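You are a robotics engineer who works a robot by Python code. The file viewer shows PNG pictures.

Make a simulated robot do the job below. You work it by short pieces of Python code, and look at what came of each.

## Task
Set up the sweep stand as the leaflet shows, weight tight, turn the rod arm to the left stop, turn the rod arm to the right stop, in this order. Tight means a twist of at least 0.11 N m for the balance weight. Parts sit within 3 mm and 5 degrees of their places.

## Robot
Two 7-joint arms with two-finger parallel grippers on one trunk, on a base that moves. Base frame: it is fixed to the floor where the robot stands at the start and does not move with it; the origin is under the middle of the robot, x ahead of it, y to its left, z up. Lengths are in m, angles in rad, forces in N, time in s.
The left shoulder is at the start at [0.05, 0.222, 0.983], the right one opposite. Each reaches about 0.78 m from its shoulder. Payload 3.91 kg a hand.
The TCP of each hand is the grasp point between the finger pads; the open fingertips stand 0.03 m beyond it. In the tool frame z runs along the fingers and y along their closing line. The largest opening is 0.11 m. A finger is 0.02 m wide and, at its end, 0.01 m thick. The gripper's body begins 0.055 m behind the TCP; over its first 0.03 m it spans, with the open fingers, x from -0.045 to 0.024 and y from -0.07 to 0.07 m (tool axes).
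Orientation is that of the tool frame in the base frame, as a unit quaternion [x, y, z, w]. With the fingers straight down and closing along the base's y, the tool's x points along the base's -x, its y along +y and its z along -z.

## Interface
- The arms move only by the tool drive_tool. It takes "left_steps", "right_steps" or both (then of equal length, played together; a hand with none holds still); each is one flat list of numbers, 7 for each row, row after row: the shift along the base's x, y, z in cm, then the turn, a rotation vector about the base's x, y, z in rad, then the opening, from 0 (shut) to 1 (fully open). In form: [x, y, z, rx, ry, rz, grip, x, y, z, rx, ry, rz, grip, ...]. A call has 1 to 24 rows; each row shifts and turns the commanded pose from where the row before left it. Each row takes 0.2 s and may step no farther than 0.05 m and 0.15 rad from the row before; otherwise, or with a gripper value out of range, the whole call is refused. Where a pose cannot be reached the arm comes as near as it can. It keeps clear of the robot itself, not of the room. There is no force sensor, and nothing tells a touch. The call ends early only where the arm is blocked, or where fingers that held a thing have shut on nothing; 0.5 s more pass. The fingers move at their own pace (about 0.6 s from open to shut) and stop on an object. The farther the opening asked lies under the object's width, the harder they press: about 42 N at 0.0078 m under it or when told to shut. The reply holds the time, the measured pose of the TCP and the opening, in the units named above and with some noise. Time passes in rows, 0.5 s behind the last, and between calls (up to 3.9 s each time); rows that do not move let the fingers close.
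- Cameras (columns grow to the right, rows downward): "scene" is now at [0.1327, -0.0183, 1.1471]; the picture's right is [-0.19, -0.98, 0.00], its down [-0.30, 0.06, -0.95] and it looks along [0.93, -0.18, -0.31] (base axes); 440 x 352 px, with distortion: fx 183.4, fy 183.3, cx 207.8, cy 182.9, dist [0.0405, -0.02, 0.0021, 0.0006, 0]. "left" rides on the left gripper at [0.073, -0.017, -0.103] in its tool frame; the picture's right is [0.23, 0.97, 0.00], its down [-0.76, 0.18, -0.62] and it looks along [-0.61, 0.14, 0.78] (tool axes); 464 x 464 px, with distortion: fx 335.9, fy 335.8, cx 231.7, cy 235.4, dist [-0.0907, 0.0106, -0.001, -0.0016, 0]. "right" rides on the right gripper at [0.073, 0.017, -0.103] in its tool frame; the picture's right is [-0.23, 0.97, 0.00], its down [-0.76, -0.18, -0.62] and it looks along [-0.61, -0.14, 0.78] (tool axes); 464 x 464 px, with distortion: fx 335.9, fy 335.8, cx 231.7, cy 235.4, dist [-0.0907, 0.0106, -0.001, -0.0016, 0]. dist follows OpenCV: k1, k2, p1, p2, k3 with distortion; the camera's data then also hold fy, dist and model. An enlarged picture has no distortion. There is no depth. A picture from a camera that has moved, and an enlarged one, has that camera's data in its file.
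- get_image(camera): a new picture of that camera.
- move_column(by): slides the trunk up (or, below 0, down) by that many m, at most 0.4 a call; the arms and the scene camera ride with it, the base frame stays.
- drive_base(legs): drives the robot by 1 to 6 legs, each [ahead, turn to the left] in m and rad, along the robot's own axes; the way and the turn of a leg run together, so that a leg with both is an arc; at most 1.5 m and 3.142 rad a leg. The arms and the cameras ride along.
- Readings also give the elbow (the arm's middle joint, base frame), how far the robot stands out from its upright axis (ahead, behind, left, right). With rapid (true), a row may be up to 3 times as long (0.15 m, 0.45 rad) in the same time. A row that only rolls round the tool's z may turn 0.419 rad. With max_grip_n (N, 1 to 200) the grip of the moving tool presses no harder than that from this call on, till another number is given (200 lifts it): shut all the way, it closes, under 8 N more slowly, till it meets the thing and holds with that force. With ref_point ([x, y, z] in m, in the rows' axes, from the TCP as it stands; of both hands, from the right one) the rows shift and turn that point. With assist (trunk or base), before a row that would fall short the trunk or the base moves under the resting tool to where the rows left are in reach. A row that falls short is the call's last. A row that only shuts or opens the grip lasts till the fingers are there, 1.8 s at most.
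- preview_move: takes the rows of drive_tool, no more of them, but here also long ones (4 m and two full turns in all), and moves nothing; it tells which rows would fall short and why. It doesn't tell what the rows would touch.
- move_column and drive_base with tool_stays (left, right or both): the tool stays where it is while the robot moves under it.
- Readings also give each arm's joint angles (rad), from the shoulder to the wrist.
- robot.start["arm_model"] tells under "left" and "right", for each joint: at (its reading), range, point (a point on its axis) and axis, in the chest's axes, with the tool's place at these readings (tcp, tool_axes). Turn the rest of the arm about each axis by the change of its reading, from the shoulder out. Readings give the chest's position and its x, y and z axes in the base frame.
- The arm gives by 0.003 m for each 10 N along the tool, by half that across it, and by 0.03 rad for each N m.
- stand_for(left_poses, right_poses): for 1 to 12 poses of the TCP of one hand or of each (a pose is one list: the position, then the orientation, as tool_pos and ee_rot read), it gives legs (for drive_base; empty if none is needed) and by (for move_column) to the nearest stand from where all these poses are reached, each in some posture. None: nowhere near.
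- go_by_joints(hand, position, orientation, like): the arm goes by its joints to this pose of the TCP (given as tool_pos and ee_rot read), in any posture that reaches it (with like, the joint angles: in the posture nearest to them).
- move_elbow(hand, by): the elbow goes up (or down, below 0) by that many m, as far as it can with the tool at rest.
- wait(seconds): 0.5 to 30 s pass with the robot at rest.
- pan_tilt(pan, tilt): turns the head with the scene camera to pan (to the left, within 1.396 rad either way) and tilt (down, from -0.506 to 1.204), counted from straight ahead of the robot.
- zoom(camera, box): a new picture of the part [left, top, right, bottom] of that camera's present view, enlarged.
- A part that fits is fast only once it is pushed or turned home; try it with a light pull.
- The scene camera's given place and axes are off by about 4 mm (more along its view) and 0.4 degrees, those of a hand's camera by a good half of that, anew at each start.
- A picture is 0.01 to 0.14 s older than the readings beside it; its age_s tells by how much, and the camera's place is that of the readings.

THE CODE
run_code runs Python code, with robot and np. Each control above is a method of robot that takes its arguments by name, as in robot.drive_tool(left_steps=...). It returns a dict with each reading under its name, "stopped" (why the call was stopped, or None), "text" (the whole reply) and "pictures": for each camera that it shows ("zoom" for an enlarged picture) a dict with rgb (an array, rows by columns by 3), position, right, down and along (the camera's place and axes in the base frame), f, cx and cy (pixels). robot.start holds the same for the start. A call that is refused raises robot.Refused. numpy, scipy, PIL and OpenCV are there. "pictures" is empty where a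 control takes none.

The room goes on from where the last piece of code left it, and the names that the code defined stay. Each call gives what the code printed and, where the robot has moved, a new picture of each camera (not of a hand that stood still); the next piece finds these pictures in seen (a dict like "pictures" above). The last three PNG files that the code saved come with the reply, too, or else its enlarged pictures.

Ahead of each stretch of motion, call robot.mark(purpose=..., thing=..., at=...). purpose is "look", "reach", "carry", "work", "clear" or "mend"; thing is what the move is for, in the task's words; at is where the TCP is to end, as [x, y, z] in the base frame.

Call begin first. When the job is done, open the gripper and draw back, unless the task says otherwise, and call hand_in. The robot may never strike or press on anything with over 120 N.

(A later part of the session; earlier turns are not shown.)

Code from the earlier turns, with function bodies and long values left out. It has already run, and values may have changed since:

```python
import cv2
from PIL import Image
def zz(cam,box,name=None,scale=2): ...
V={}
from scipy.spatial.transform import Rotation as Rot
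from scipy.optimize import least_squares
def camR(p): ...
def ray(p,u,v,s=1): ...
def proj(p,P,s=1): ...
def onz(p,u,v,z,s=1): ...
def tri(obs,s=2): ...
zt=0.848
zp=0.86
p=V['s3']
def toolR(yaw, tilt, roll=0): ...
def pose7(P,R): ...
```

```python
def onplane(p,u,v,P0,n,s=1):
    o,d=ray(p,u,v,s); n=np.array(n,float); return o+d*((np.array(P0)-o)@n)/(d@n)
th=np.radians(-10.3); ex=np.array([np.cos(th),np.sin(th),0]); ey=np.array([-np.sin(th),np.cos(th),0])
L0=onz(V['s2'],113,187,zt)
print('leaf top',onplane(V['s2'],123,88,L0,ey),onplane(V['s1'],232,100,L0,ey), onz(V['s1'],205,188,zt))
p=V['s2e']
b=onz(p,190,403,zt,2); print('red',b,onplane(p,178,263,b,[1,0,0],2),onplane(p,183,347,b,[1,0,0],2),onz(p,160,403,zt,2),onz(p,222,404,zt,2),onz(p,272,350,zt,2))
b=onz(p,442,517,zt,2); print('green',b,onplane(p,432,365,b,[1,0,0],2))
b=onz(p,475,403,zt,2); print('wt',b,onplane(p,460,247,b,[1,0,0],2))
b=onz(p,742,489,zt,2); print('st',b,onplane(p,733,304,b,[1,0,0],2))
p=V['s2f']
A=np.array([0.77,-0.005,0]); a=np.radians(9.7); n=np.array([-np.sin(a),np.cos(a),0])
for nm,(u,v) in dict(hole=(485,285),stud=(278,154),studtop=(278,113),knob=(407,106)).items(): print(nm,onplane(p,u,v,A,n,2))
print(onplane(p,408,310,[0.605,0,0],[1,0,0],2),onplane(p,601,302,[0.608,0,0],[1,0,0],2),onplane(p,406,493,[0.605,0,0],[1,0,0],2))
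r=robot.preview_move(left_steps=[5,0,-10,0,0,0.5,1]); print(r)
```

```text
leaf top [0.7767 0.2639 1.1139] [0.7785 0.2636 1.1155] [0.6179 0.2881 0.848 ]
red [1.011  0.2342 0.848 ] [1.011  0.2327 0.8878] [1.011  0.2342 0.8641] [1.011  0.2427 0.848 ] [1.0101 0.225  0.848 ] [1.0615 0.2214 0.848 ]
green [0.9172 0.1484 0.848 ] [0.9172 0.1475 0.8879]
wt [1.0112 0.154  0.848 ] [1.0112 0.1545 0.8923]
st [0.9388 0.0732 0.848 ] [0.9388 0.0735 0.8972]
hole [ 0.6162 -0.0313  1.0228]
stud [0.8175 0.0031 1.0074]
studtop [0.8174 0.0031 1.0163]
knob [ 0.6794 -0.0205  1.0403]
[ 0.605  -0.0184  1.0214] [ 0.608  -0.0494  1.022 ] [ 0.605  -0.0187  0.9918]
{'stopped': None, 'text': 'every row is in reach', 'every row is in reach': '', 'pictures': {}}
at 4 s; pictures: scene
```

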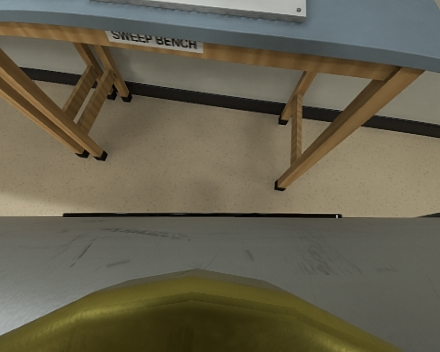

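```python
AM=robot.start['arm_model']
def fk(q,hand='right'):
    m=AM[hand]; pts=np.array(m['point']);ax=np.array(m['axis']);R=np.eye(3);t=np.zeros(3);P=[]
    for i in range(7):
        P.append(R@pts[i]+t)
        Ri=Rot.from_rotvec(ax[i]/np.linalg.norm(ax[i])*(q[i]-m['at'][i])).as_matrix()
        t=t+R@(pts[i]-Ri@pts[i]); R=R@Ri
    return R@np.array(m['tcp'])+t,R@np.array(m['tool_axes']).T,np.array(P)
def Rz(d): return Rot.from_euler('z',d,degrees=True).as_matrix()
def ik(P,R,C,h,swiv,hand='right',q0=None):
    Rc=Rz(h);Pl=Rc.T@(np.array(P)-C);Rl=Rc.T@R
    S=np.array([0.05,-0.2222,0]);W=Pl-0.19*Rl[:,2];u=(W-S)/np.linalg.norm(W-S)
    out=np.cross(u,[0,0,1.]);out/=np.linalg.norm(out);up=np.cross(out,u)
    e=out*np.cos(np.radians(swiv))+up*np.sin(np.radians(swiv))
    lo,hi=np.array(AM[hand]['range']).T
    def f(q):
        p,r,J=fk(q,hand);E=J[3]-S;E=E-u*(E@u);E/=np.linalg.norm(E)+1e-9
        return np.r_[(p-Pl)*10,Rot.from_matrix(r@Rl.T).as_rotvec()*2,0.05*(E-e)]
    best=None
    for g in ([q0] if q0 is not None else [[1.5,0.8,-1.5,1.5,0,1.2,0],[0.3,1.2,-0.5,2,-0.5,1.2,-1],[2.3,0.6,-2.2,1.8,0,1,1]]):
        s=least_squares(f,np.clip(g,lo+1e-3,hi-1e-3),bounds=(lo,hi),max_nfev=60)
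        if best is None or s.cost<best.cost-1e-7: best=s
    p,r,J=fk(best.x,hand)
    return best.x,np.linalg.norm(p-Pl),Rc@J[3]+C,np.linalg.norm(W-S)
def seat(ang,z=0.895,r=0.15):
    a=np.radians(180-10.3+ang); return np.array([0.77+r*np.cos(a),-0.005+r*np.sin(a),z])
C=np.array([0.338,0.19,1.21])
for nm,P,R,h in [('g pick',[0.943,0.152,0.882],toolR(8,45),-10),('g pl',seat(0),toolR(-10,45),-10),('g pl hi',seat(0,0.93),toolR(-10,45),-10),
   ('r pick',[1.036,0.232,0.885],toolR(-4,25),22),('r pl',seat(-40),toolR(-50,25),22),
   ('b pick',[1.06,-0.127,0.885],toolR(-5,45),22),('b pl',seat(40),toolR(30,45),22),('b pl hi',seat(40,0.93),toolR(30,45),22),
   ('s1',[0.955,0.05,0.89],toolR(90,0),22),('s2',[0.995,-0.04,0.89],toolR(90,0),22),('s-60',seat(-60),toolR(110,0),22),('s80',seat(80),toolR(70,0),22),
   ('rod',[0.69,-0.32,1.03],toolR(0,0),0),('rod hi',seat(20,1.2),toolR(0,0),0),('rod lo',seat(20,1.055),toolR(0,0),0),
   ('w',[1.025,0.157,0.9],toolR(0,0),32),('w pl',[0.82,0,1.06],toolR(0,0),32)]:
    for sw in [10,45]:
        q,e,E,d=ik(P,R,C,h,sw); print(nm,sw,np.round(q,2),round(e,4),np.round(E,3),round(d,3))
```

```text
g pick 10 [ 1.33 -0.01 -1.91  1.04 -2.46  0.74  1.3 ] 0.0 [ 0.635 -0.065  1.132] 0.529
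g pick 45 [ 1.57 -0.18 -2.42  1.04 -2.22  0.52  1.66] 0.0 [ 0.646 -0.023  1.195] 0.529
g pl 10 [ 1.37  0.46 -2.31  2.42  0.16 -1.7  -0.89] 0.0 [ 0.588 -0.202  1.142] 0.244
g pl 45 [ 1.64  0.16 -2.57  2.42 -2.81  1.6   2.65] 0.0 [ 0.634 -0.125  1.213] 0.244
g pl hi 10 [ 1.45  0.48 -2.25  2.51  0.25 -1.74 -0.92] 0.0 [ 0.59  -0.207  1.164] 0.219
g pl hi 45 [ 1.82  0.07 -2.57  2.51 -2.69  1.54  2.75] 0.0 [ 0.635 -0.099  1.269] 0.219
r pick 10 [ 1.36  0.28 -1.77  0.71 -1.91  1.01  1.07] 0.0 [0.755 0.05  1.146] 0.563
r pick 45 [ 1.55  0.18 -2.39  0.71 -1.34  0.79  1.08] 0.0 [0.756 0.076 1.189] 0.563
r pl 10 [ 1.45  0.66 -2.07  2.32  1.04 -1.67 -0.11] 0.0 [ 0.756 -0.062  1.171] 0.27
r pl 45 [ 1.91  0.28 -2.55  2.32  1.23 -1.15  0.13] 0.0 [0.753 0.041 1.289] 0.27
b pick 10 [ 0.98  1.15 -1.38  1.17 -2.34  0.54  0.97] 0.0 [ 0.675 -0.198  1.136] 0.51
b pick 45 [ 1.65  1.03 -2.5   1.17 -2.39  0.29  1.57] 0.0 [ 0.713 -0.166  1.208] 0.51
b pl 10 [ 1.58  2.57 -2.52  2.43 -2.29  0.24 -0.11] 0.0 [ 0.307 -0.248  1.191] 0.241
b pl 45 [ 1.36  2.33 -2.49  2.43 -0.58 -0.19 -1.7 ] 0.0 [ 0.371 -0.278  1.236] 0.241
b pl hi 10 [ 1.44  2.57 -2.37  2.51 -2.17  0.22 -0.13] 0.0019 [ 0.308 -0.249  1.227] 0.216
b pl hi 45 [ 1.2   2.38 -2.32  2.51 -0.6  -0.14 -1.6 ] 0.0019 [ 0.367 -0.271  1.272] 0.216
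s1 10 [ 1.38  0.86 -1.72  1.19 -1.58  1.26 -0.84] 0.0 [ 0.737 -0.118  1.168] 0.507
s1 45 [ 1.79  0.68 -2.51  1.19 -1.03  0.93 -0.94] 0.0 [ 0.753 -0.075  1.245] 0.507
s2 10 [ 1.34  0.89 -1.65  0.9  -1.52  1.28 -1.18] 0.0 [ 0.732 -0.126  1.162] 0.545
s2 45 [ 1.68  0.77 -2.46  0.9  -0.93  1.03 -1.28] 0.0 [ 0.748 -0.097  1.219] 0.545
s-60 10 [ 1.47  0.92 -1.93  2.16 -1.88  1.24 -0.24] 0.0 [ 0.731 -0.135  1.183] 0.311
s-60 45 [ 1.98  0.62 -2.57  2.16 -1.7   0.78 -0.11] 0.0 [ 0.747 -0.063  1.293] 0.311
s80 10 [ 1.74  1.94 -2.16  2.14 -1.87  1.24 -0.58] 0.0 [ 0.49  -0.293  1.183] 0.317
s80 45 [ 0.16  1.95 -0.97  2.14 -1.65  0.71 -0.45] 0.0 [ 0.57  -0.261  1.304] 0.317
rod 10 [ 0.11  1.72 -0.21  1.7  -1.44  1.45  0.09] 0.0 [ 0.403 -0.327  1.251] 0.417
rod 45 [-0.22  2.15 -0.32  1.7  -0.98  1.02 -0.08] 0.0 [ 0.441 -0.284  1.361] 0.417
rod hi 10 [ 2.53  1.05 -1.92  2.22 -0.91  1.7   1.13] 0.0 [ 0.488 -0.281  1.341] 0.295
rod hi 45 [ 0.01  2.47  0.45  2.22 -0.62  1.31  0.74] 0.0 [ 0.405 -0.211  1.448] 0.295
rod lo 10 [ 2.12  1.14 -2.    2.45 -1.38  1.45  1.25] 0.0 [ 0.512 -0.295  1.275] 0.237
rod lo 45 [-0.38  2.43  0.37  2.45 -1.1   0.9   1.04] 0.0 [ 0.49  -0.221  1.417] 0.237
w 10 [ 1.39  0.7  -1.7   0.79 -1.5   1.3   0.65] 0.0 [0.792 0.004 1.165] 0.556
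w 45 [ 1.65  0.59 -2.42  0.79 -0.9   1.08  0.56] 0.0 [0.796 0.032 1.214] 0.556
w pl 10 [ 0.48  1.81 -0.48  2.1  -1.38  1.48  0.97] 0.0 [ 0.641 -0.226  1.273] 0.326
w pl 45 [ 0.02  2.3  -0.38  2.1  -1.01  0.98  0.76] 0.0 [ 0.631 -0.157  1.402] 0.326
at 4 s; pictures: none, as the robot has not moved
```

```python
def sim(legs,x=0,y=0,h=0):
    for d,a in legs:
        if abs(a)<1e-9: x+=d*np.cos(h);y+=d*np.sin(h)
        else:
            r=d/a; x+=r*(np.sin(h+a)-np.sin(h)); y+=-r*(np.cos(h+a)-np.cos(h)); h+=a
    return np.array([x,y,h])
mk=lambda v:[[0.06,v[0]],[v[1],0],[0.06,v[2]]]
s=least_squares(lambda v:sim(mk(v))-[0.318,0.17,np.radians(-10)],[0.6,0.25,-0.8])
legs=[[float(a),float(b)] for a,b in mk(s.x)]; print(legs)
robot.mark(purpose='reach',thing='green gate (stand at the bench)',at=[0.613,0.0,1.438])
r=robot.move_column(by=0.23); print(r['stopped'])
r=robot.drive_base(legs=legs); print(r['stopped'])
r=robot.pan_tilt(pan=-0.15,tilt=0.85); print(r['text']); S=r
```

```text
[[0.06, 0.6010298377923288], [0.24778966208965542, 0.0], [0.06, -0.7755627629917617]]
None
None
time_s: 14.6
left_tool_pos: [0.7109, 0.2683, 1.3929]
left_ee_rot: [0.09, 0.996, 0.001, -0.001]
left_opening: 0.1101
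left_joint angles: [2.63, 0.485, -1.908, 1.286, -0.721, 2.012, -2.304]
left_elbow: [0.5645, 0.4797, 1.4458]
right_tool_pos: [0.6128, 0.0019, 1.4379]
right_ee_rot: [0.09, 0.996, 0.001, 0.001]
right_opening: 0.11
right_joint angles: [2.869, 0.29, -2.133, 1.19, -0.426, 2.011, -2.344]
right_elbow: [0.4015, -0.1393, 1.4883]
trunk travel left (down, up): [-0.454, 0.028]
robot x, y, heading: [0.3219, 0.1719, -0.176]
stands out: [0.417, 0.293, 0.416, 0.366]
chest position: [0.3181, 0.1731, 1.212]
chest axes: [[0.9841, -0.1777, 0.0], [0.1777, 0.9841, 0.0], [0.0, 0.0, 1.0]]
head pan, tilt: [-0.15, 0.852]
at 15 s; pictures: scene, right, left
```

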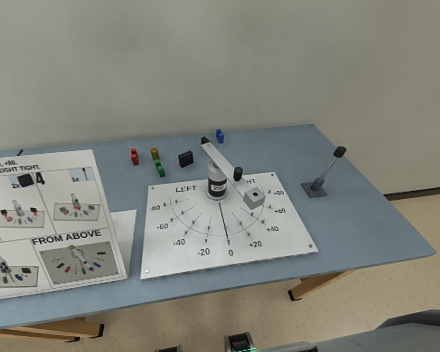

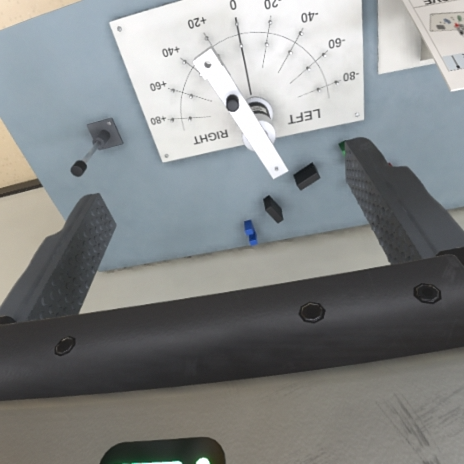

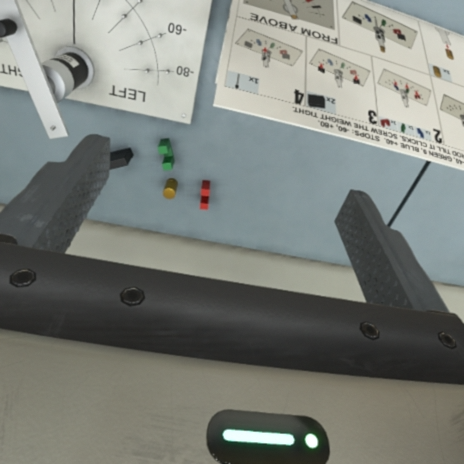

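```python
V['s4']=seen['scene'];V['r4']=seen['right'];V['l4']=seen['left']
V['s4a']=zz('scene',[135,170,245,280])
V['s4b']=zz('scene',[210,165,325,265])
V['s4c']=zz('scene',[120,135,200,185])
V['s4d']=zz('scene',[190,120,275,215])
V['s4e']=zz('scene',[290,138,360,205])
V['r4a']=zz('right',[105,0,375,200],'a.png')
V['r4b']=zz('right',[235,135,355,255],'b.png')
V['r4c']=zz('right',[55,105,135,185])
V['r4d']=zz('right',[170,40,310,180])
V['l4a']=zz('left',[140,130,230,220],'c.png')
V['l4b']=zz('left',[0,0,215,145])
```

```text
at 15 s; pictures: a.png, b.png, c.png
```

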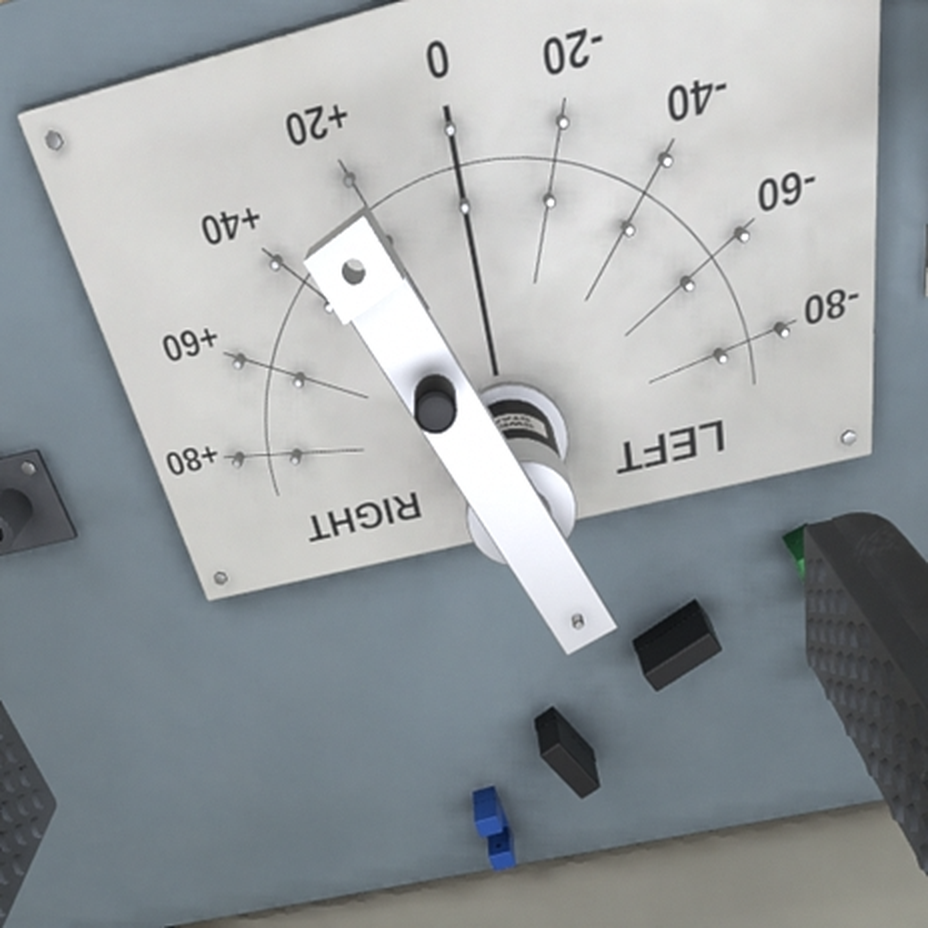

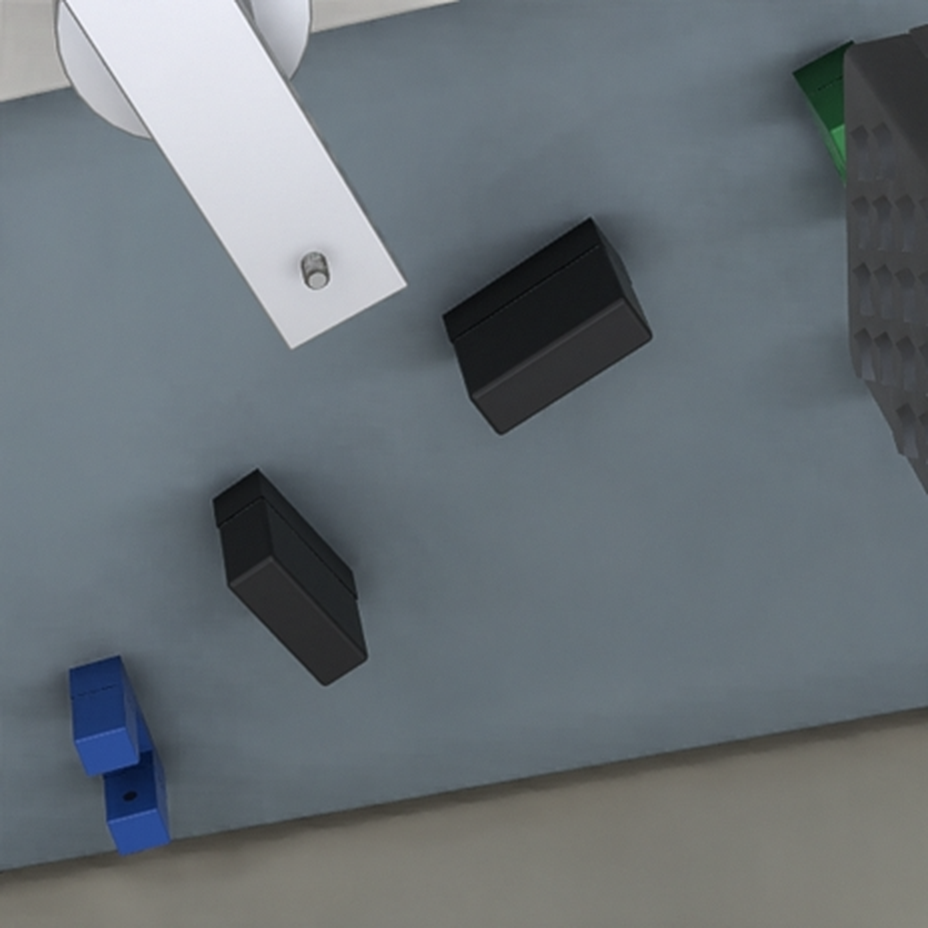

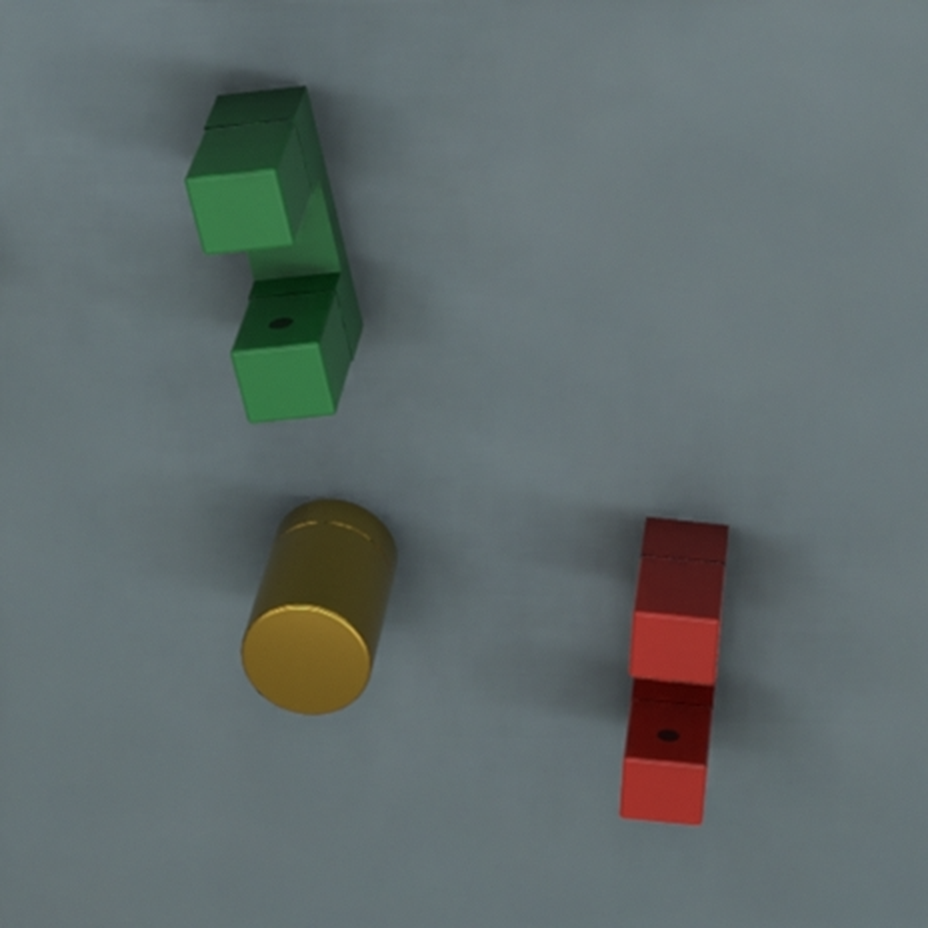

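```python
def sv(p,name,scale=2):
    p=V[p] if isinstance(p,str) else p
    im=Image.fromarray(p['rgb']); im=im.resize((im.width*scale,im.height*scale),Image.LANCZOS); im.save(name)
sv('s4a','a.png');sv('s4c','b.png');sv('s4d','c.png')
```

```text
at 15 s; pictures: a.png, b.png, c.png
```

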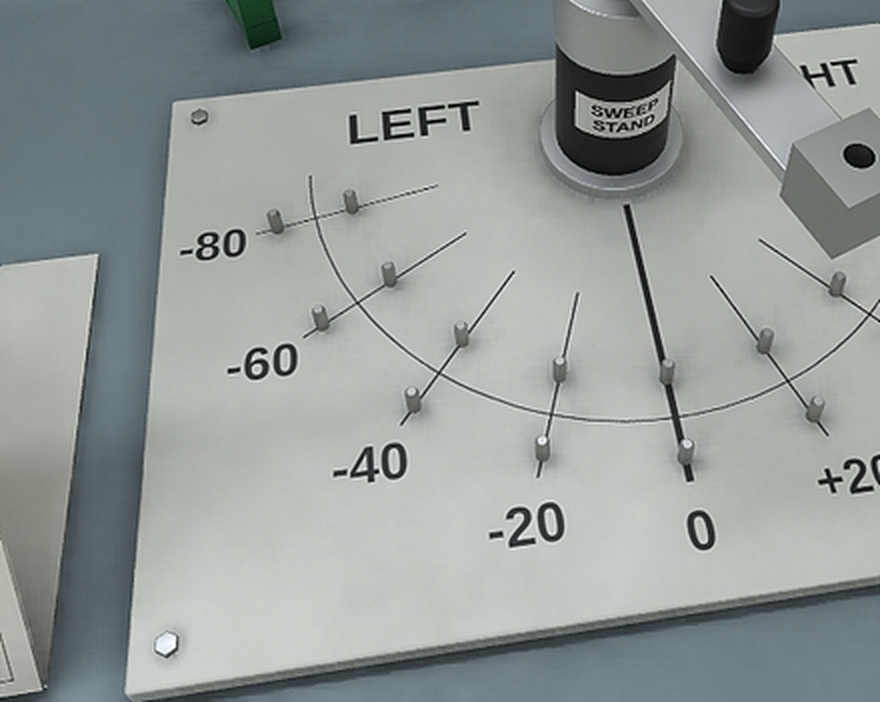

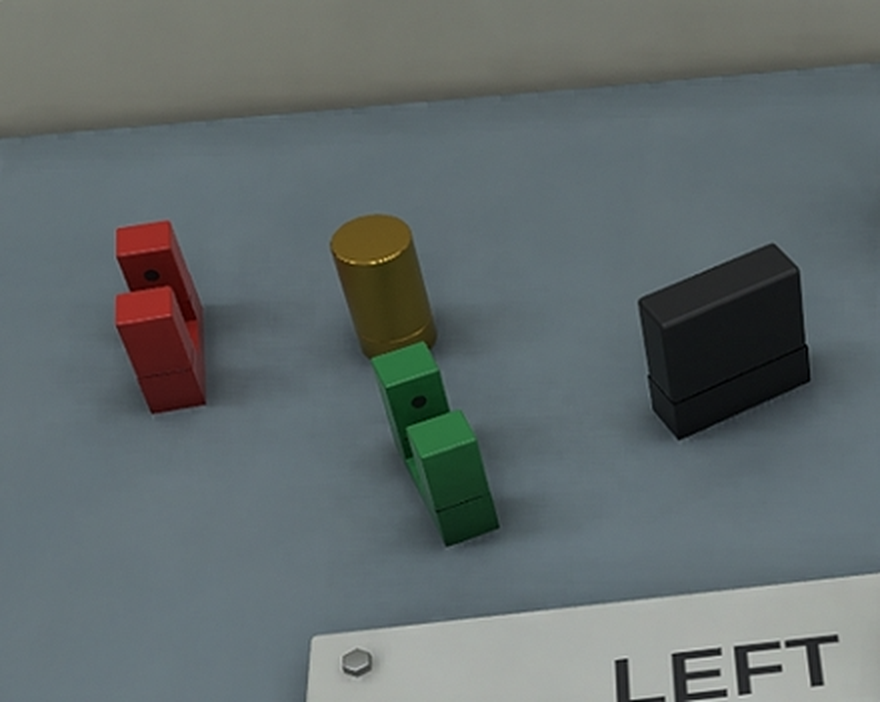

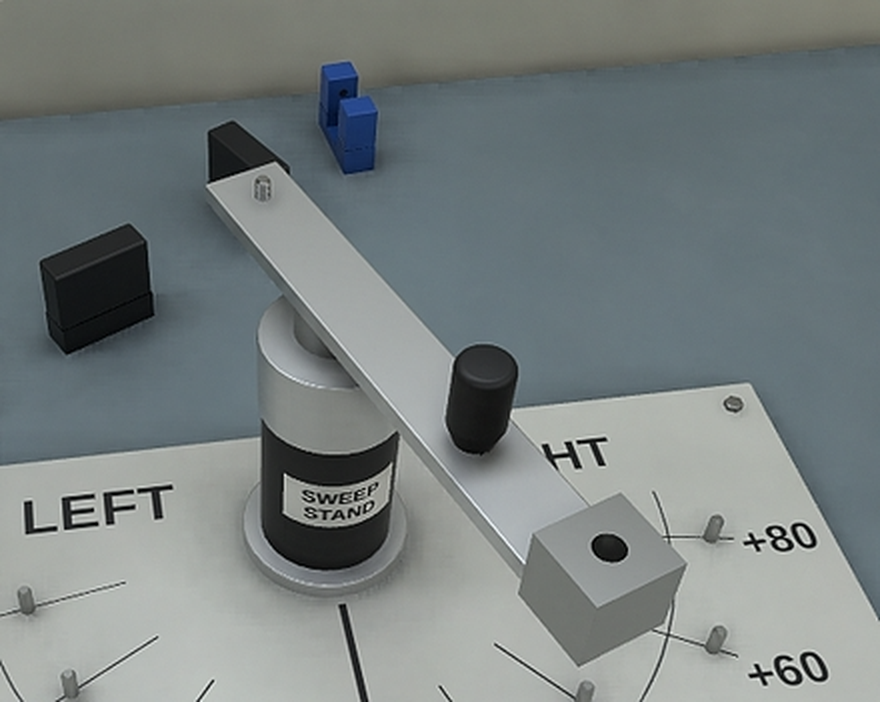

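```python
from scipy.ndimage import map_coordinates
CAL={'s':np.zeros(6),'l':np.zeros(6),'r':np.zeros(6)}; SH={}
PL=dict(cx=0.77,cy=-0.005,z=0.86,yaw=np.radians(-10.3),ra=0.15,ri=0.09,ro=0.18)
import re
def shot(k): return re.match(r'[slr]\d+',k).group(0)
def cam(k,CAL_=None,SH_=None):
    p=V[k];c=(CAL_ or CAL)[k[0]]+((SH_ if SH_ is not None else SH).get(shot(k),np.zeros(6)))
    if '_R' not in p: p['_R']=camR(p)
    R=p['_R'];R2=R@Rot.from_rotvec(c[3:]).as_matrix()
    q={a:b for a,b in p.items() if a!='_R'};q.update(position=p['position']+R@c[:3],right=R2[:,0],down=R2[:,1],along=R2[:,2]);return q
def pj(p,P):
    if 'dist' in p: return proj(p,P)
    q=(np.atleast_2d(P)-p['position'])@np.stack([p['right'],p['down'],p['along']],1)
    return q[:,:2]/q[:,2:]*p['f']+[p['cx'],p['cy']]
def pp(ang,r,h=0,pl=None):
    pl=pl or PL;a=np.pi+pl['yaw']+np.radians(ang);r=np.asarray(r,float)
    return np.stack(np.broadcast_arrays(pl['cx']+r*np.cos(a),pl['cy']+r*np.sin(a),pl['z']+h+0*a),-1)
# hand-picked points (2x pixel coordinates)
OB=[]
def add(k,d):
    for n,(u,v) in d.items(): OB.append((k,n,(u+.5)/2-.5,(v+.5)/2-.5))
add('r0a',{('o',0):(724,233),('i',-20):(767,440),('o',20):(534,266),('i',20):(595,446),('o',40):(369,345),('i',40):(515,481),('i',60):(457,529),('o',60):(253,451),('i',-40):(834,470),'cFR':(41,137)})
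add('l0a',{('o',0):(121,284),('i',-20):(169,537),('o',-20):(322,379),('o',-40):(464,505),'cFL':(881,404)})
add('s2a',{('o',0):(776,504),('i',-20):(746,366),('o',-40):(464,412),('i',-40):(683,341),('o',-20):(591,470),'cFL':(21,517),'cBL':(401,193)})
add('s2b',{('o',0):(50,456),('o',20):(254,457),('i',20):(197,332),('o',40):(437,424),('i',40):(281,319),('i',60):(344,295),'cFR':(838,627),'cBR':(722,214)})
add('r4a',{('o',0):(446,106),('o',-20):(565,98),('i',-20):(535,283),('o',-40):(674,139),('i',-40):(586,300),('o',-60):(754,219),('i',-60):(625,335),('i',-80):(649,382),('i',60):(368,397),('i',80):(364,450),('o',40):(262,249),'cFR':(18,115),'cBR':(209,601),'cBL':(871,454),'hole':(353,271)})
add('s4a',{('o',0):(690,481),('o',-20):(539,477),('i',-20):(578,292),('o',-40):(401,425),('i',-40):(514,271),('o',-60):(303,337),('i',-60):(466,233),('i',20):(711,276),('o',20):(828,435),'cFL':(125,695),'cBL':(172,101),'hole':(859,155)})
add('s2f',{'hole':(485,285),'tL':(200,144),'tR':(332,140),'bFL':(408,310),'bFR':(601,302),'bBL':(372,269),'bBR':(558,262),'blueL':(654,552),'blueR':(713,553)})
add('s4d',{'hole':(609,547),'tL':(206,184),'tR':(276,161),'bFL':(598,606),'bFR':(687,563),'bBL':(533,533),'bBR':(623,492),'blueL':(344,174),'blueR':(375,169)})
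add('r4b',{'tL':(407,286),'tR':(291,349),'blueL':(121,656),'blueR':(69,669),'grR':(792,73)})
add('l4a',{'grR':(218,96),'grL':(306,86),'redR':(646,518),'redL':(729,525)})
add('s4c',{'grR':(499,528),'grL':(446,546),'redR':(206,404),'redL':(151,413)})
add('s2e',{'grR':(479,516),'grL':(406,518),'redR':(223,404),'redL':(159,403)})
PT={}; LN={}
def lines(k,w=4):
    p=cam(k);g=cv2.cvtColor(p['rgb'],cv2.COLOR_RGB2GRAY).astype(float);H,W=g.shape;out=[]
    S_=[(a,r,0) for a in range(-80,81,20) for r in np.arange(0.094,0.177,0.003)]+[(0,r,0) for r in np.arange(0.055,0.09,0.004)]+[(a,PL['ra'],1) for a in np.arange(-87,88,1.5) if abs((a+10)%20-10)>1.4]
    for a,r,t in S_:
        P=pp(a,r)
        if (P-p['position'])@p['along']<0.03: continue
        u=pj(p,P)[0];u2=pj(p,pp(a+0.3,r) if t else pp(a,r+0.001))[0];u3=pj(p,pp(a,r+0.001) if t else pp(a+np.degrees(0.001/r),r))[0]
        d=u2-u;d/=np.linalg.norm(d);n=np.array([-d[1],d[0]]);pm=abs((u3-u)@n)
        hw=2.2+pm*(1.3 if (a==0 and not t) else 0.5);L=w+hw+2
        if not(L<u[0]<W-L and L<u[1]<H-L): continue
        s=np.arange(-L,L+.01,0.25)
        pr=np.mean([map_coordinates(g,[(u+e*d)[1]+s*n[1],(u+e*d)[0]+s*n[0]],order=1) for e in(-1,0,1)],0)
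        from scipy.ndimage import uniform_filter1d
        sm=uniform_filter1d(pr,max(1,int(8*(hw-2.2))));m=np.abs(s)<=w;s0=s[m][np.argmin(sm[m])]
        a1=pr[(s>s0+hw)&(s<=s0+hw+2)];a2=pr[(s<s0-hw)&(s>=s0-hw-2)]
        if len(a1)<3 or len(a2)<3: continue
        bg=(a1.mean()+a2.mean())/2
        if bg<95 or abs(a1.mean()-a2.mean())>0.06*bg or max(a1.std(),a2.std())>0.04*bg or pr[np.abs(s-s0)<hw].min()>0.87*bg: continue
        m=np.abs(s-s0)<=hw;wt=np.clip(0.97*bg-pr[m],0,None);s1=(wt*s[m]).sum()/wt.sum()
        out.append([a,r,t,*(u+s1*n),*n])
    LN[k]=np.array(out).reshape(-1,7);return len(out)
EXTRA=[]
def BA(verbose=True):
    global CAL,SH,PL,PT
    names=sorted({n for k,n,u,v in OB if isinstance(n,str)})
    for n in names:
        if n not in PT: PT[n]=tri([(cam(k),u,v) for k,m,u,v in OB if m==n],1)[0]
    shots=sorted({shot(k) for k,*_ in OB}|{shot(k) for k in LN}); pk=list(PL)
    x0=np.concatenate([CAL['s'],CAL['l'],CAL['r'],[PL[a] for a in pk]]+[SH.get(s,np.zeros(6)) for s in shots]+[PT[n] for n in names])
    def un(x):
        c={'s':x[:6],'l':x[6:12],'r':x[12:18]};i=18+len(pk);pl=dict(zip(pk,x[18:i]))
        sh={s:x[i+6*j:i+6*j+6] for j,s in enumerate(shots)};i+=6*len(shots)
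        return c,pl,sh,{n:x[i+3*j:i+3*j+3] for j,n in enumerate(names)}
    keys=sorted({k for k,*_ in OB}|set(LN))
    def f(x,rep=False):
        c,pl,sh,pt=un(x);r=[c['s']/[.003,.003,.005,.005,.005,.005],c['l']/[.002,.002,.003,.003,.003,.003],c['r']/[.002,.002,.003,.003,.003,.003]]
        r+=[v/[.0003,.0003,.0003,.0008,.0008,.0008] for v in sh.values()]
        for k in keys:
            p=cam(k,c,sh);o=[q for q in OB if q[0]==k];e=e2=np.zeros(1)
            if o:
                P=np.array([pt[n] if isinstance(n,str) else pp(n[1],pl['r'+n[0]],0,pl) for _,n,u,v in o])
                e=(pj(p,P)-np.array([q[2:] for q in o])).ravel();r.append(e/0.7)
            if k in LN and len(LN[k]):
                L=LN[k];P=pp(L[:,0],np.where(L[:,2]>0,pl['ra'],L[:,1]),0,pl)
                e2=((pj(p,P)-L[:,3:5])*L[:,5:7]).sum(1);r.append(e2/0.4/np.sqrt(1+(e2/0.6)**2)**0.75)
            if rep: print(k,len(o),round(np.sqrt((e**2).mean()),2),len(e2),round(np.median(abs(e2)),2),end=' | ')
        for g in EXTRA: r.append(g(c,pl,sh,pt))
        return np.concatenate(r)
    s=least_squares(f,x0,x_scale=1e-3,max_nfev=15)
    CAL,PL,SH,PT=un(s.x);sd=np.sqrt(np.diag(np.linalg.inv(s.jac.T@s.jac)))
    if verbose:
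        f(s.x,True);print()
        for c in CAL: print(c,np.round(CAL[c]*1000,1))
        print('sd r',np.round(sd[12:18]*1000,2))
        print({a:round(float(b),4) for a,b in PL.items()},np.degrees(PL['yaw']),np.round(sd[18:25]*1000,2))
        for a in shots[-99:]: print(a,np.round(SH[a]*1000,1),end='; ')
        print()
BA(False)
for k in ['r0a','l0a','s2a','s2b','s1a','s1b','r4a','r4d','l4b','s4a','s4b']: print(k,lines(k),end=' ')
print();BA()
for n in PT: print(n,PT[n])
```

```text
Traceback (most recent call last):
  File "code17", line 93, in <module>
    BA(False)
    ~~^^^^^^^
  File "code17", line 85, in BA
    CAL,PL,SH,PT=un(s.x);sd=np.sqrt(np.diag(np.linalg.inv(s.jac.T@s.jac)))
                                            ~~~~~~~~~~~~~^^^^^^^^^^^^^^^
numpy.linalg.LinAlgError: Singular matrix
at 15 s; pictures: none, as the robot has not moved
```

```python
print(PL)
for k,u,v in [('r4a',520,157),('s4a',620,421),('r4a',266,420)]:
    P=onz(cam(k),u,v,PL['z'],2); PL['ra']=np.hypot(P[0]-PL['cx'],P[1]-PL['cy']); print(PL['ra'])
for k in ['r0a','l0a','s2a','s2b','s1a','s1b','r4a','r4d','l4b','s4a','s4b']: print(k,lines(k),end=' ')
print();BA()
for n in PT: print(n,PT[n])
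```

```text
{'cx': np.float64(0.7740225368535038), 'cy': np.float64(-0.009561805486359386), 'z': np.float64(0.8627149253474511), 'yaw': np.float64(-0.17701825432185747), 'ra': np.float64(15.871689581164311), 'ri': np.float64(0.09014889313159576), 'ro': np.float64(0.17780625927030386)}
0.1504747716342515
0.15013104185959475
0.1497889995082741
r0a 168 l0a 85 s2a 143 s2b 118 s1a 131 s1b 104 r4a 274 r4d 157 l4b 142 s4a 216 s4b 145 
l0a 5 0.27 85 0.07 | l4a 4 0.21 1 0.0 | l4b 0 0.0 142 0.07 | r0a 10 0.27 168 0.09 | r4a 15 0.22 274 0.14 | r4b 5 0.37 1 0.0 | r4d 0 0.0 157 0.12 | s1a 0 0.0 131 0.09 | s1b 0 0.0 104 0.08 | s2a 7 0.34 143 0.06 | s2b 8 0.39 118 0.09 | s2e 4 0.31 1 0.0 | s2f 9 0.2 1 0.0 | s4a 12 0.33 216 0.06 | s4b 0 0.0 145 0.05 | s4c 4 0.39 1 0.0 | s4d 9 0.26 1 0.0 | 
s [ 2.2 -1.   1.1 -2.4 -0.5 -1.6]
l [ 0.3  2.4 -3.1 -0.3  0.3 -0.9]
r [ 5.8  0.6 -0.7  0.8  2.  -0.4]
sd r [0.9  1.02 1.15 0.96 1.06 1.02]
{'cx': 0.7739, 'cy': -0.0081, 'z': 0.8626, 'yaw': -0.1777, 'ra': 0.15, 'ri': 0.0901, 'ro': 0.1777} -10.179176333070531 [0.73 0.97 1.26 1.11 0.17 0.18 0.24]
l0 [ 0.   0.  -0.  -0.1  0.3  0.1]; l4 [-0.   0.  -0.   0.1 -0.3 -0.2]; r0 [ 0.2  0.1 -0.2  0.1  1.1  1. ]; r4 [-0.1 -0.   0.1 -0.1 -0.9 -1. ]; s1 [-0.   0.1 -0.1 -0.2  0.2  0.2]; s2 [ 0.2 -0.1 -0.2  0.1 -0.2  0.1]; s4 [-0.1  0.   0.3  0.  -0.  -0.3]; 
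bBL [ 0.6379 -0.0152  1.0203]
bBR [ 0.6432 -0.0471  1.0205]
bFL [ 0.6089 -0.0204  1.0203]
bFR [ 0.6141 -0.0517  1.0204]
blueL [ 1.0247 -0.1144  0.8495]
blueR [ 1.0225 -0.1325  0.85  ]
cBL [0.8713 0.1973 0.8617]
cBR [ 0.794  -0.2349  0.8619]
cFL [0.5913 0.247  0.862 ]
cFR [ 0.5142 -0.1846  0.861 ]
grL [0.9058 0.1537 0.8505]
grR [0.9092 0.1361 0.8498]
hole [ 0.6263 -0.0336  1.0203]
redL [0.9998 0.2385 0.8499]
redR [0.9991 0.2206 0.8498]
tL [0.8453 0.02   1.0038]
tR [ 0.8504 -0.0107  1.0038]
at 15 s; pictures: none, as the robot has not moved
```

```python
zt=0.850
def fitbox(obs,x0,dims,free=True):
    def f(x):
        d=x[3:6] if free else dims;r=[]
        for k,c,u,v in obs:
            P=np.array([x[0],x[1],zt])+Rz(x[2])@(np.array(c)*[d[0]/2,d[1]/2,d[2]]); r+=list(proj(cam(k),P,2)[0]-[u,v])
        return r
    s=least_squares(f,list(x0)+(list(dims) if free else []));return s.x,np.round(np.sqrt(np.mean(s.fun**2)),1)
print('green',fitbox([('l4a',(-1,-1,0),218,96),('l4a',(-1,1,0),306,86),('l4a',(-1,-1,1),185,179),('l4a',(-1,1,1),275,168),('l4a',(1,-1,1),249,423),('l4a',(1,1,1),335,413),('l4a',(1,1,0),363,324),('s4c',(-1,-1,0),499,528),('s4c',(-1,1,0),446,546),('s4c',(1,1,1),372,359),('s4c',(1,-1,1),427,341),('s2e',(1,1,1),394,309),('s2e',(1,-1,1),464,306)],[0.93,0.15,10],[.055,.018,.04]))
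print('red',fitbox([('l4a',(-1,-1,0),646,518),('l4a',(-1,1,0),729,525),('l4a',(-1,-1,1),635,611),('l4a',(-1,1,1),720,616),('l4a',(1,-1,1),620,819),('l4a',(1,1,1),702,825),('s4c',(-1,-1,0),206,404),('s4c',(-1,1,0),151,413),('s4c',(1,1,1),116,229),('s4c',(1,-1,1),170,220),('s2e',(1,-1,1),257,214)],[1.03,0.23,0],[.055,.018,.04]))
print('blue',fitbox([('r4b',(-1,-1,0),69,669),('r4b',(-1,1,0),121,656),('r4b',(1,-1,1),119,856),('r4b',(1,1,1),170,843),('s4d',(-1,-1,0),375,169),('s4d',(-1,1,0),344,174),('s4d',(1,1,1),321,66),('s4d',(1,-1,1),352,61),('s2f',(1,1,1),654,383),('s2f',(1,-1,1),711,384)],[1.05,-0.125,-5],[.055,.018,.04]))
print('s1',fitbox([('r4b',(-1,-1,0),591,218),('r4b',(1,-1,0),442,317),('r4b',(-1,1,1),654,338),('r4b',(1,1,1),499,436),('s4c',(-1,-1,0),679,439),('s4c',(1,-1,0),811,379),('s4c',(-1,1,1),638,300),('s4c',(1,1,1),775,242)],[0.95,0.05,-70],[.055,.018,.05]))
print('s2',fitbox([('r4b',(-1,-1,0),213,499),('r4b',(-1,1,0),258,469),('r4b',(1,1,1),369,658),('r4b',(1,-1,1),324,687),('r4b',(-1,-1,1),227,585),('s4d',(1,1,1),207,132),('s4d',(1,-1,1),232,120),('s2f',(-1,-1,0),504,598)],[1.0,-0.04,20],[.055,.018,.05]))
print('w top',tri([(cam('l4a'),306,659),(cam('s4c'),372,239),(cam('s2e'),460,235)]))
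print('w dia',np.linalg.norm(onz(cam('l4a'),241,652,0.894,2)-onz(cam('l4a'),371,666,0.894,2)))
print('stud top',tri([(cam('r4b'),317,280),(cam('s4d'),262,181),(cam('s2f'),278,114)]))
print('knob top',tri([(cam('r4a'),435,411),(cam('s4d'),485,367),(cam('s2f'),407,105)]))
print('pin top',tri([(cam('r4a'),667,160),(cam('s4a'),411,392),(cam('s2a'),486,365)]),tri([(cam('r4a'),629,230),(cam('s4a'),460,325),(cam('s2a'),580,336)]), pp(-40,0.168),pp(-40,0.132))
V['r4e']=zz('right',[50,180,140,270],'a.png')
V['r4f']=zz('right',[320,125,410,215],'b.png')
sv('s4e','c.png')
```

```text
green (array([0.933 , 0.1491, 9.2621, 0.0514, 0.0177, 0.0392]), np.float64(1.1))
red (array([ 1.0253,  0.2281, -3.4927,  0.0521,  0.0178,  0.0389]), np.float64(1.0))
blue (array([ 1.0492, -0.1251, -4.2315,  0.0517,  0.0182,  0.0393]), np.float64(0.7))
s1 (array([  0.9458,   0.049 , -74.2555,   0.0517,   0.0174,   0.0482]), np.float64(1.0))
s2 (array([ 1.0005, -0.0484, 17.4206,  0.0512,  0.0175,  0.0485]), np.float64(0.8))
w top (array([1.0113, 0.1531, 0.8939]), [np.float64(0.5), np.float64(0.2), np.float64(0.3)])
w dia 0.026706333216476773
stud top (array([0.8303, 0.0018, 1.0125]), [np.float64(0.5), np.float64(0.9), np.float64(0.5)])
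knob top (array([ 0.6894, -0.022 ,  1.0379]), [np.float64(0.1), np.float64(0.7), np.float64(0.6)])
pin top (array([0.6655, 0.1209, 0.877 ]), [np.float64(0.1), np.float64(0.3), np.float64(0.2)]) (array([0.6889, 0.0932, 0.8769]), [np.float64(0.2), np.float64(0.3), np.float64(0.2)]) [0.6663 0.1209 0.8626] [0.6894 0.0933 0.8626]
at 15 s; pictures: a.png, b.png, c.png
```

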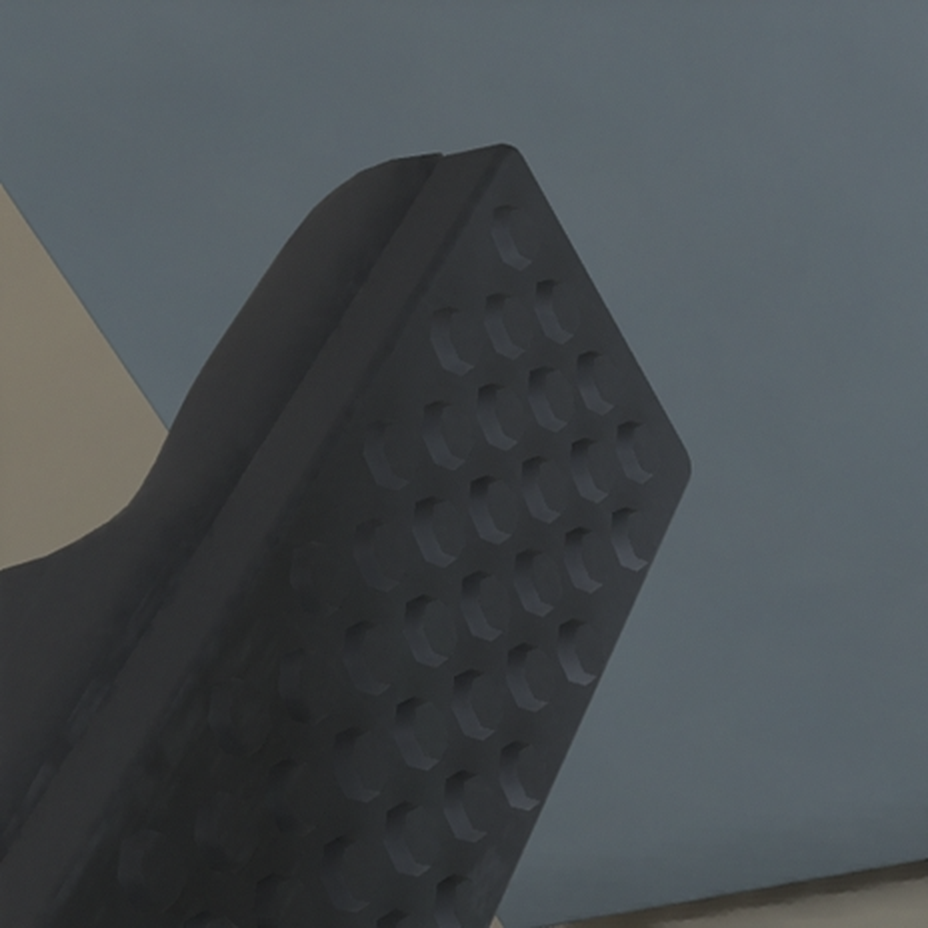

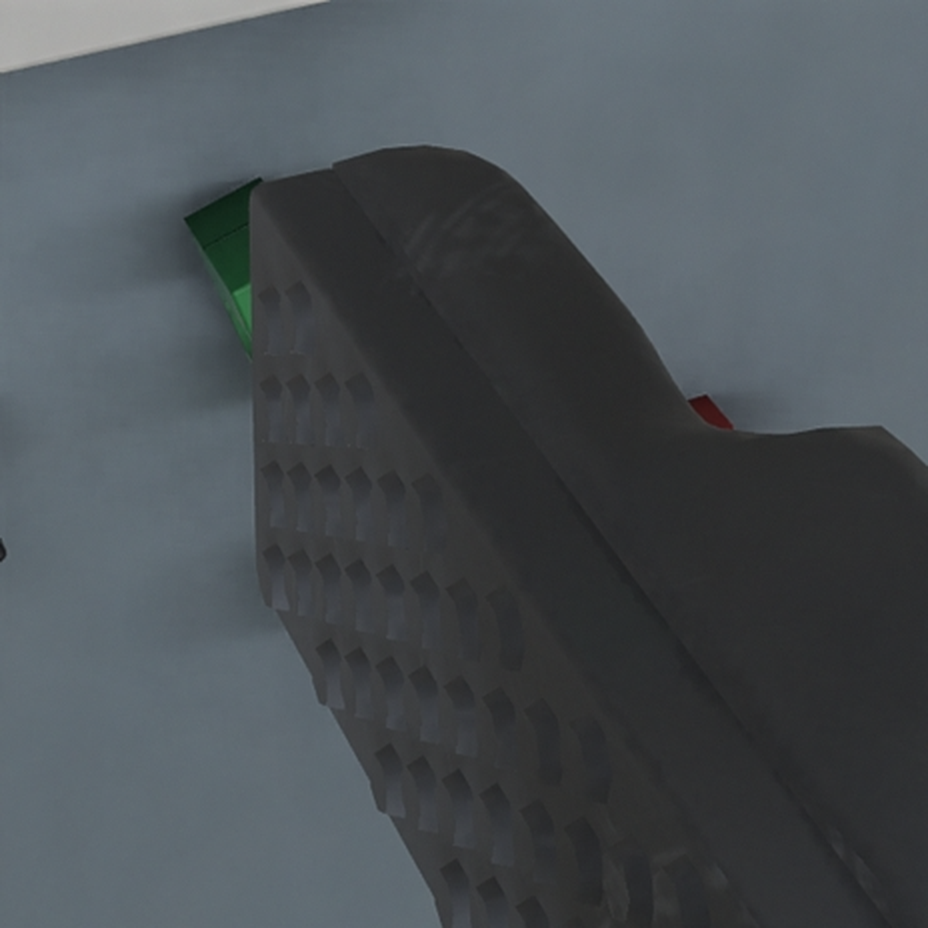

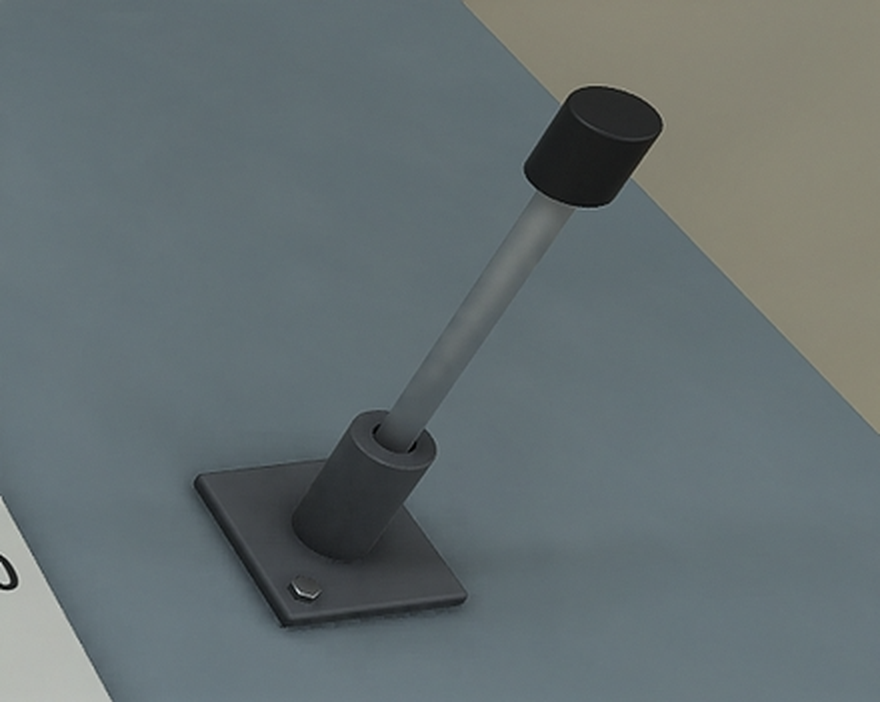

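```python
def TR(S): return np.array(S['right_tool_pos']),Rot.from_quat(S['right_ee_rot']).as_matrix()
ST={'r4':S,'r0':robot.start}
T,R=TR(S)
for k,u,v,y in [('r4e',514,140,-.055),('r4e',695,467,-.055),('r4f',249,185,.055),('r4f',256,582,.055)]:
    for p in (V[k],cam(k)):
        P=onplane(p,u,v,T+y*R[:,1],R[:,1],2); Q=onplane(p,u,v,T+0.03*R[:,2],R[:,2],2); print(k,R.T@(P-T),R.T@(Q-T),end='   ')
    print()
print('rod top',tri([(cam('s4e'),614,113),(cam('s2d'),517,96)]))
print('holder top',tri([(cam('s4e'),396,440),(cam('s2d'),410,486),(cam('r0b'),389,705)]))
print(S['right_tool_pos'],S['right_ee_rot'],type(S['right_tool_pos']))
```

```text
r4e [ 0.0123 -0.055   0.0202] [ 0.0076 -0.0608  0.03  ]   r4e [ 0.0062 -0.055   0.0291] [ 0.0058 -0.0555  0.03  ]   
r4e [-0.0059 -0.055   0.0202] [-0.012  -0.0608  0.03  ]   r4e [-0.0133 -0.055   0.0291] [-0.0139 -0.0555  0.03  ]   
r4f [0.0009 0.055  0.0439] [0.0076 0.0515 0.03  ]   r4f [0.0104 0.055  0.0208] [0.0061 0.0573 0.03  ]   
r4f [-0.021   0.055   0.0441] [-0.0121  0.0515  0.03  ]   r4f [-0.0081  0.055   0.0209] [-0.0138  0.0573  0.03  ]   
rod top (array([ 0.6881, -0.318 ,  1.0217]), [np.float64(0.2), np.float64(0.2)])
holder top (array([ 0.687 , -0.3176,  0.9003]), [np.float64(0.2), np.float64(0.4), np.float64(0.5)])
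[0.6128, 0.0019, 1.4379] [0.09, 0.996, 0.001, 0.001] <class 'list'>
at 15 s; pictures: none, as the robot has not moved
```

```python
T4,R4=TR(S)
def fing(c,pl,sh,pt):
    Q=[]
    for k,u,v in [('r4e',514,140),('r4e',695,467),('r4f',249,185),('r4f',256,582)]:
        Q.append(R4.T@(onplane(cam(k,c,{}),u,v,T4+0.03*R4[:,2],R4[:,2],2)-T4))
    Q=np.array(Q)
    return np.array([Q[:,0].mean()/0.0002,Q[:,1].mean()/0.0002,(Q[2:,1].mean()-Q[:2,1].mean()-0.11)/0.001,(Q[2:,0].mean()-Q[:2,0].mean())/0.0003])
EXTRA[:]=[fing]
BA();print(fing(CAL,0,0,0))
for n in PT: print(n,PT[n])
for k in ['r0','r4']:
    T,R=TR(ST[k]);print(R.T@(V[k]['position']-T),'\n',R.T@camR(V[k]))
```

```text
l0a 5 0.27 85 0.07 | l4a 4 0.24 1 0.0 | l4b 0 0.0 142 0.07 | r0a 10 0.27 168 0.11 | r4a 15 0.23 274 0.15 | r4b 5 0.4 1 0.0 | r4d 0 0.0 157 0.13 | s1a 0 0.0 131 0.08 | s1b 0 0.0 104 0.09 | s2a 7 0.35 143 0.06 | s2b 8 0.38 118 0.08 | s2e 4 0.33 1 0.0 | s2f 9 0.19 1 0.0 | s4a 12 0.34 216 0.07 | s4b 0 0.0 145 0.08 | s4c 4 0.4 1 0.0 | s4d 9 0.28 1 0.0 | 
s [ 2.9  1.2  1.  -2.2 -0.4 -1.8]
l [-0.4  0.  -2.7  0.   0.2 -0.9]
r [ 3.7 -2.7  0.1 -0.2  2.8 -0.1]
sd r [0.26 0.25 0.83 0.94 1.02 0.92]
{'cx': 0.7718, 'cy': -0.0088, 'z': 0.8613, 'yaw': -0.1775, 'ra': 0.1498, 'ri': 0.09, 'ro': 0.1775} -10.170192765274024 [0.58 0.55 0.79 1.02 0.16 0.18 0.23]
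l0 [ 0.1  0.  -0.  -0.3  0.5  0.1]; l4 [-0.1 -0.   0.   0.3 -0.5 -0.1]; r0 [ 0.6  0.3  0.  -0.3  1.7  1. ]; r4 [-0.   0.1 -0.  -0.2 -0.9 -0.9]; s1 [-0.4  0.1 -0.5 -0.3 -0.1  0.2]; s2 [ 0.2 -0.1 -0.3  0.2 -0.3  0.2]; s4 [ 0.2  0.   0.8  0.   0.4 -0.4]; 
[-1.0404  0.7553  0.7658  0.2256]
bBL [ 0.6361 -0.016   1.0188]
bBR [ 0.6413 -0.0478  1.0189]
bFL [ 0.607  -0.0212  1.0187]
bFR [ 0.6123 -0.0524  1.0188]
blueL [ 1.0227 -0.1151  0.8482]
blueR [ 1.0205 -0.1331  0.8486]
cBL [0.8691 0.1964 0.8603]
cBR [ 0.792  -0.2353  0.8605]
cFL [0.5894 0.246  0.8606]
cFR [ 0.5124 -0.1852  0.8596]
grL [0.9036 0.1528 0.8491]
grR [0.907  0.1351 0.8484]
hole [ 0.6244 -0.0343  1.0188]
redL [0.9974 0.2375 0.8486]
redR [0.9967 0.2196 0.8485]
tL [0.8431 0.0192 1.0023]
tR [ 0.8481 -0.0114  1.0023]
[ 0.0732  0.0167 -0.1032] 
 [[-0.2257 -0.762  -0.607 ]
 [ 0.9742 -0.1757 -0.1417]
 [ 0.0013 -0.6233  0.782 ]]
[ 0.0718  0.0179 -0.1036] 
 [[-0.226  -0.7634 -0.6051]
 [ 0.9741 -0.1761 -0.1417]
 [ 0.0016 -0.6214  0.7835]]
at 15 s; pictures: none, as the robot has not moved
```

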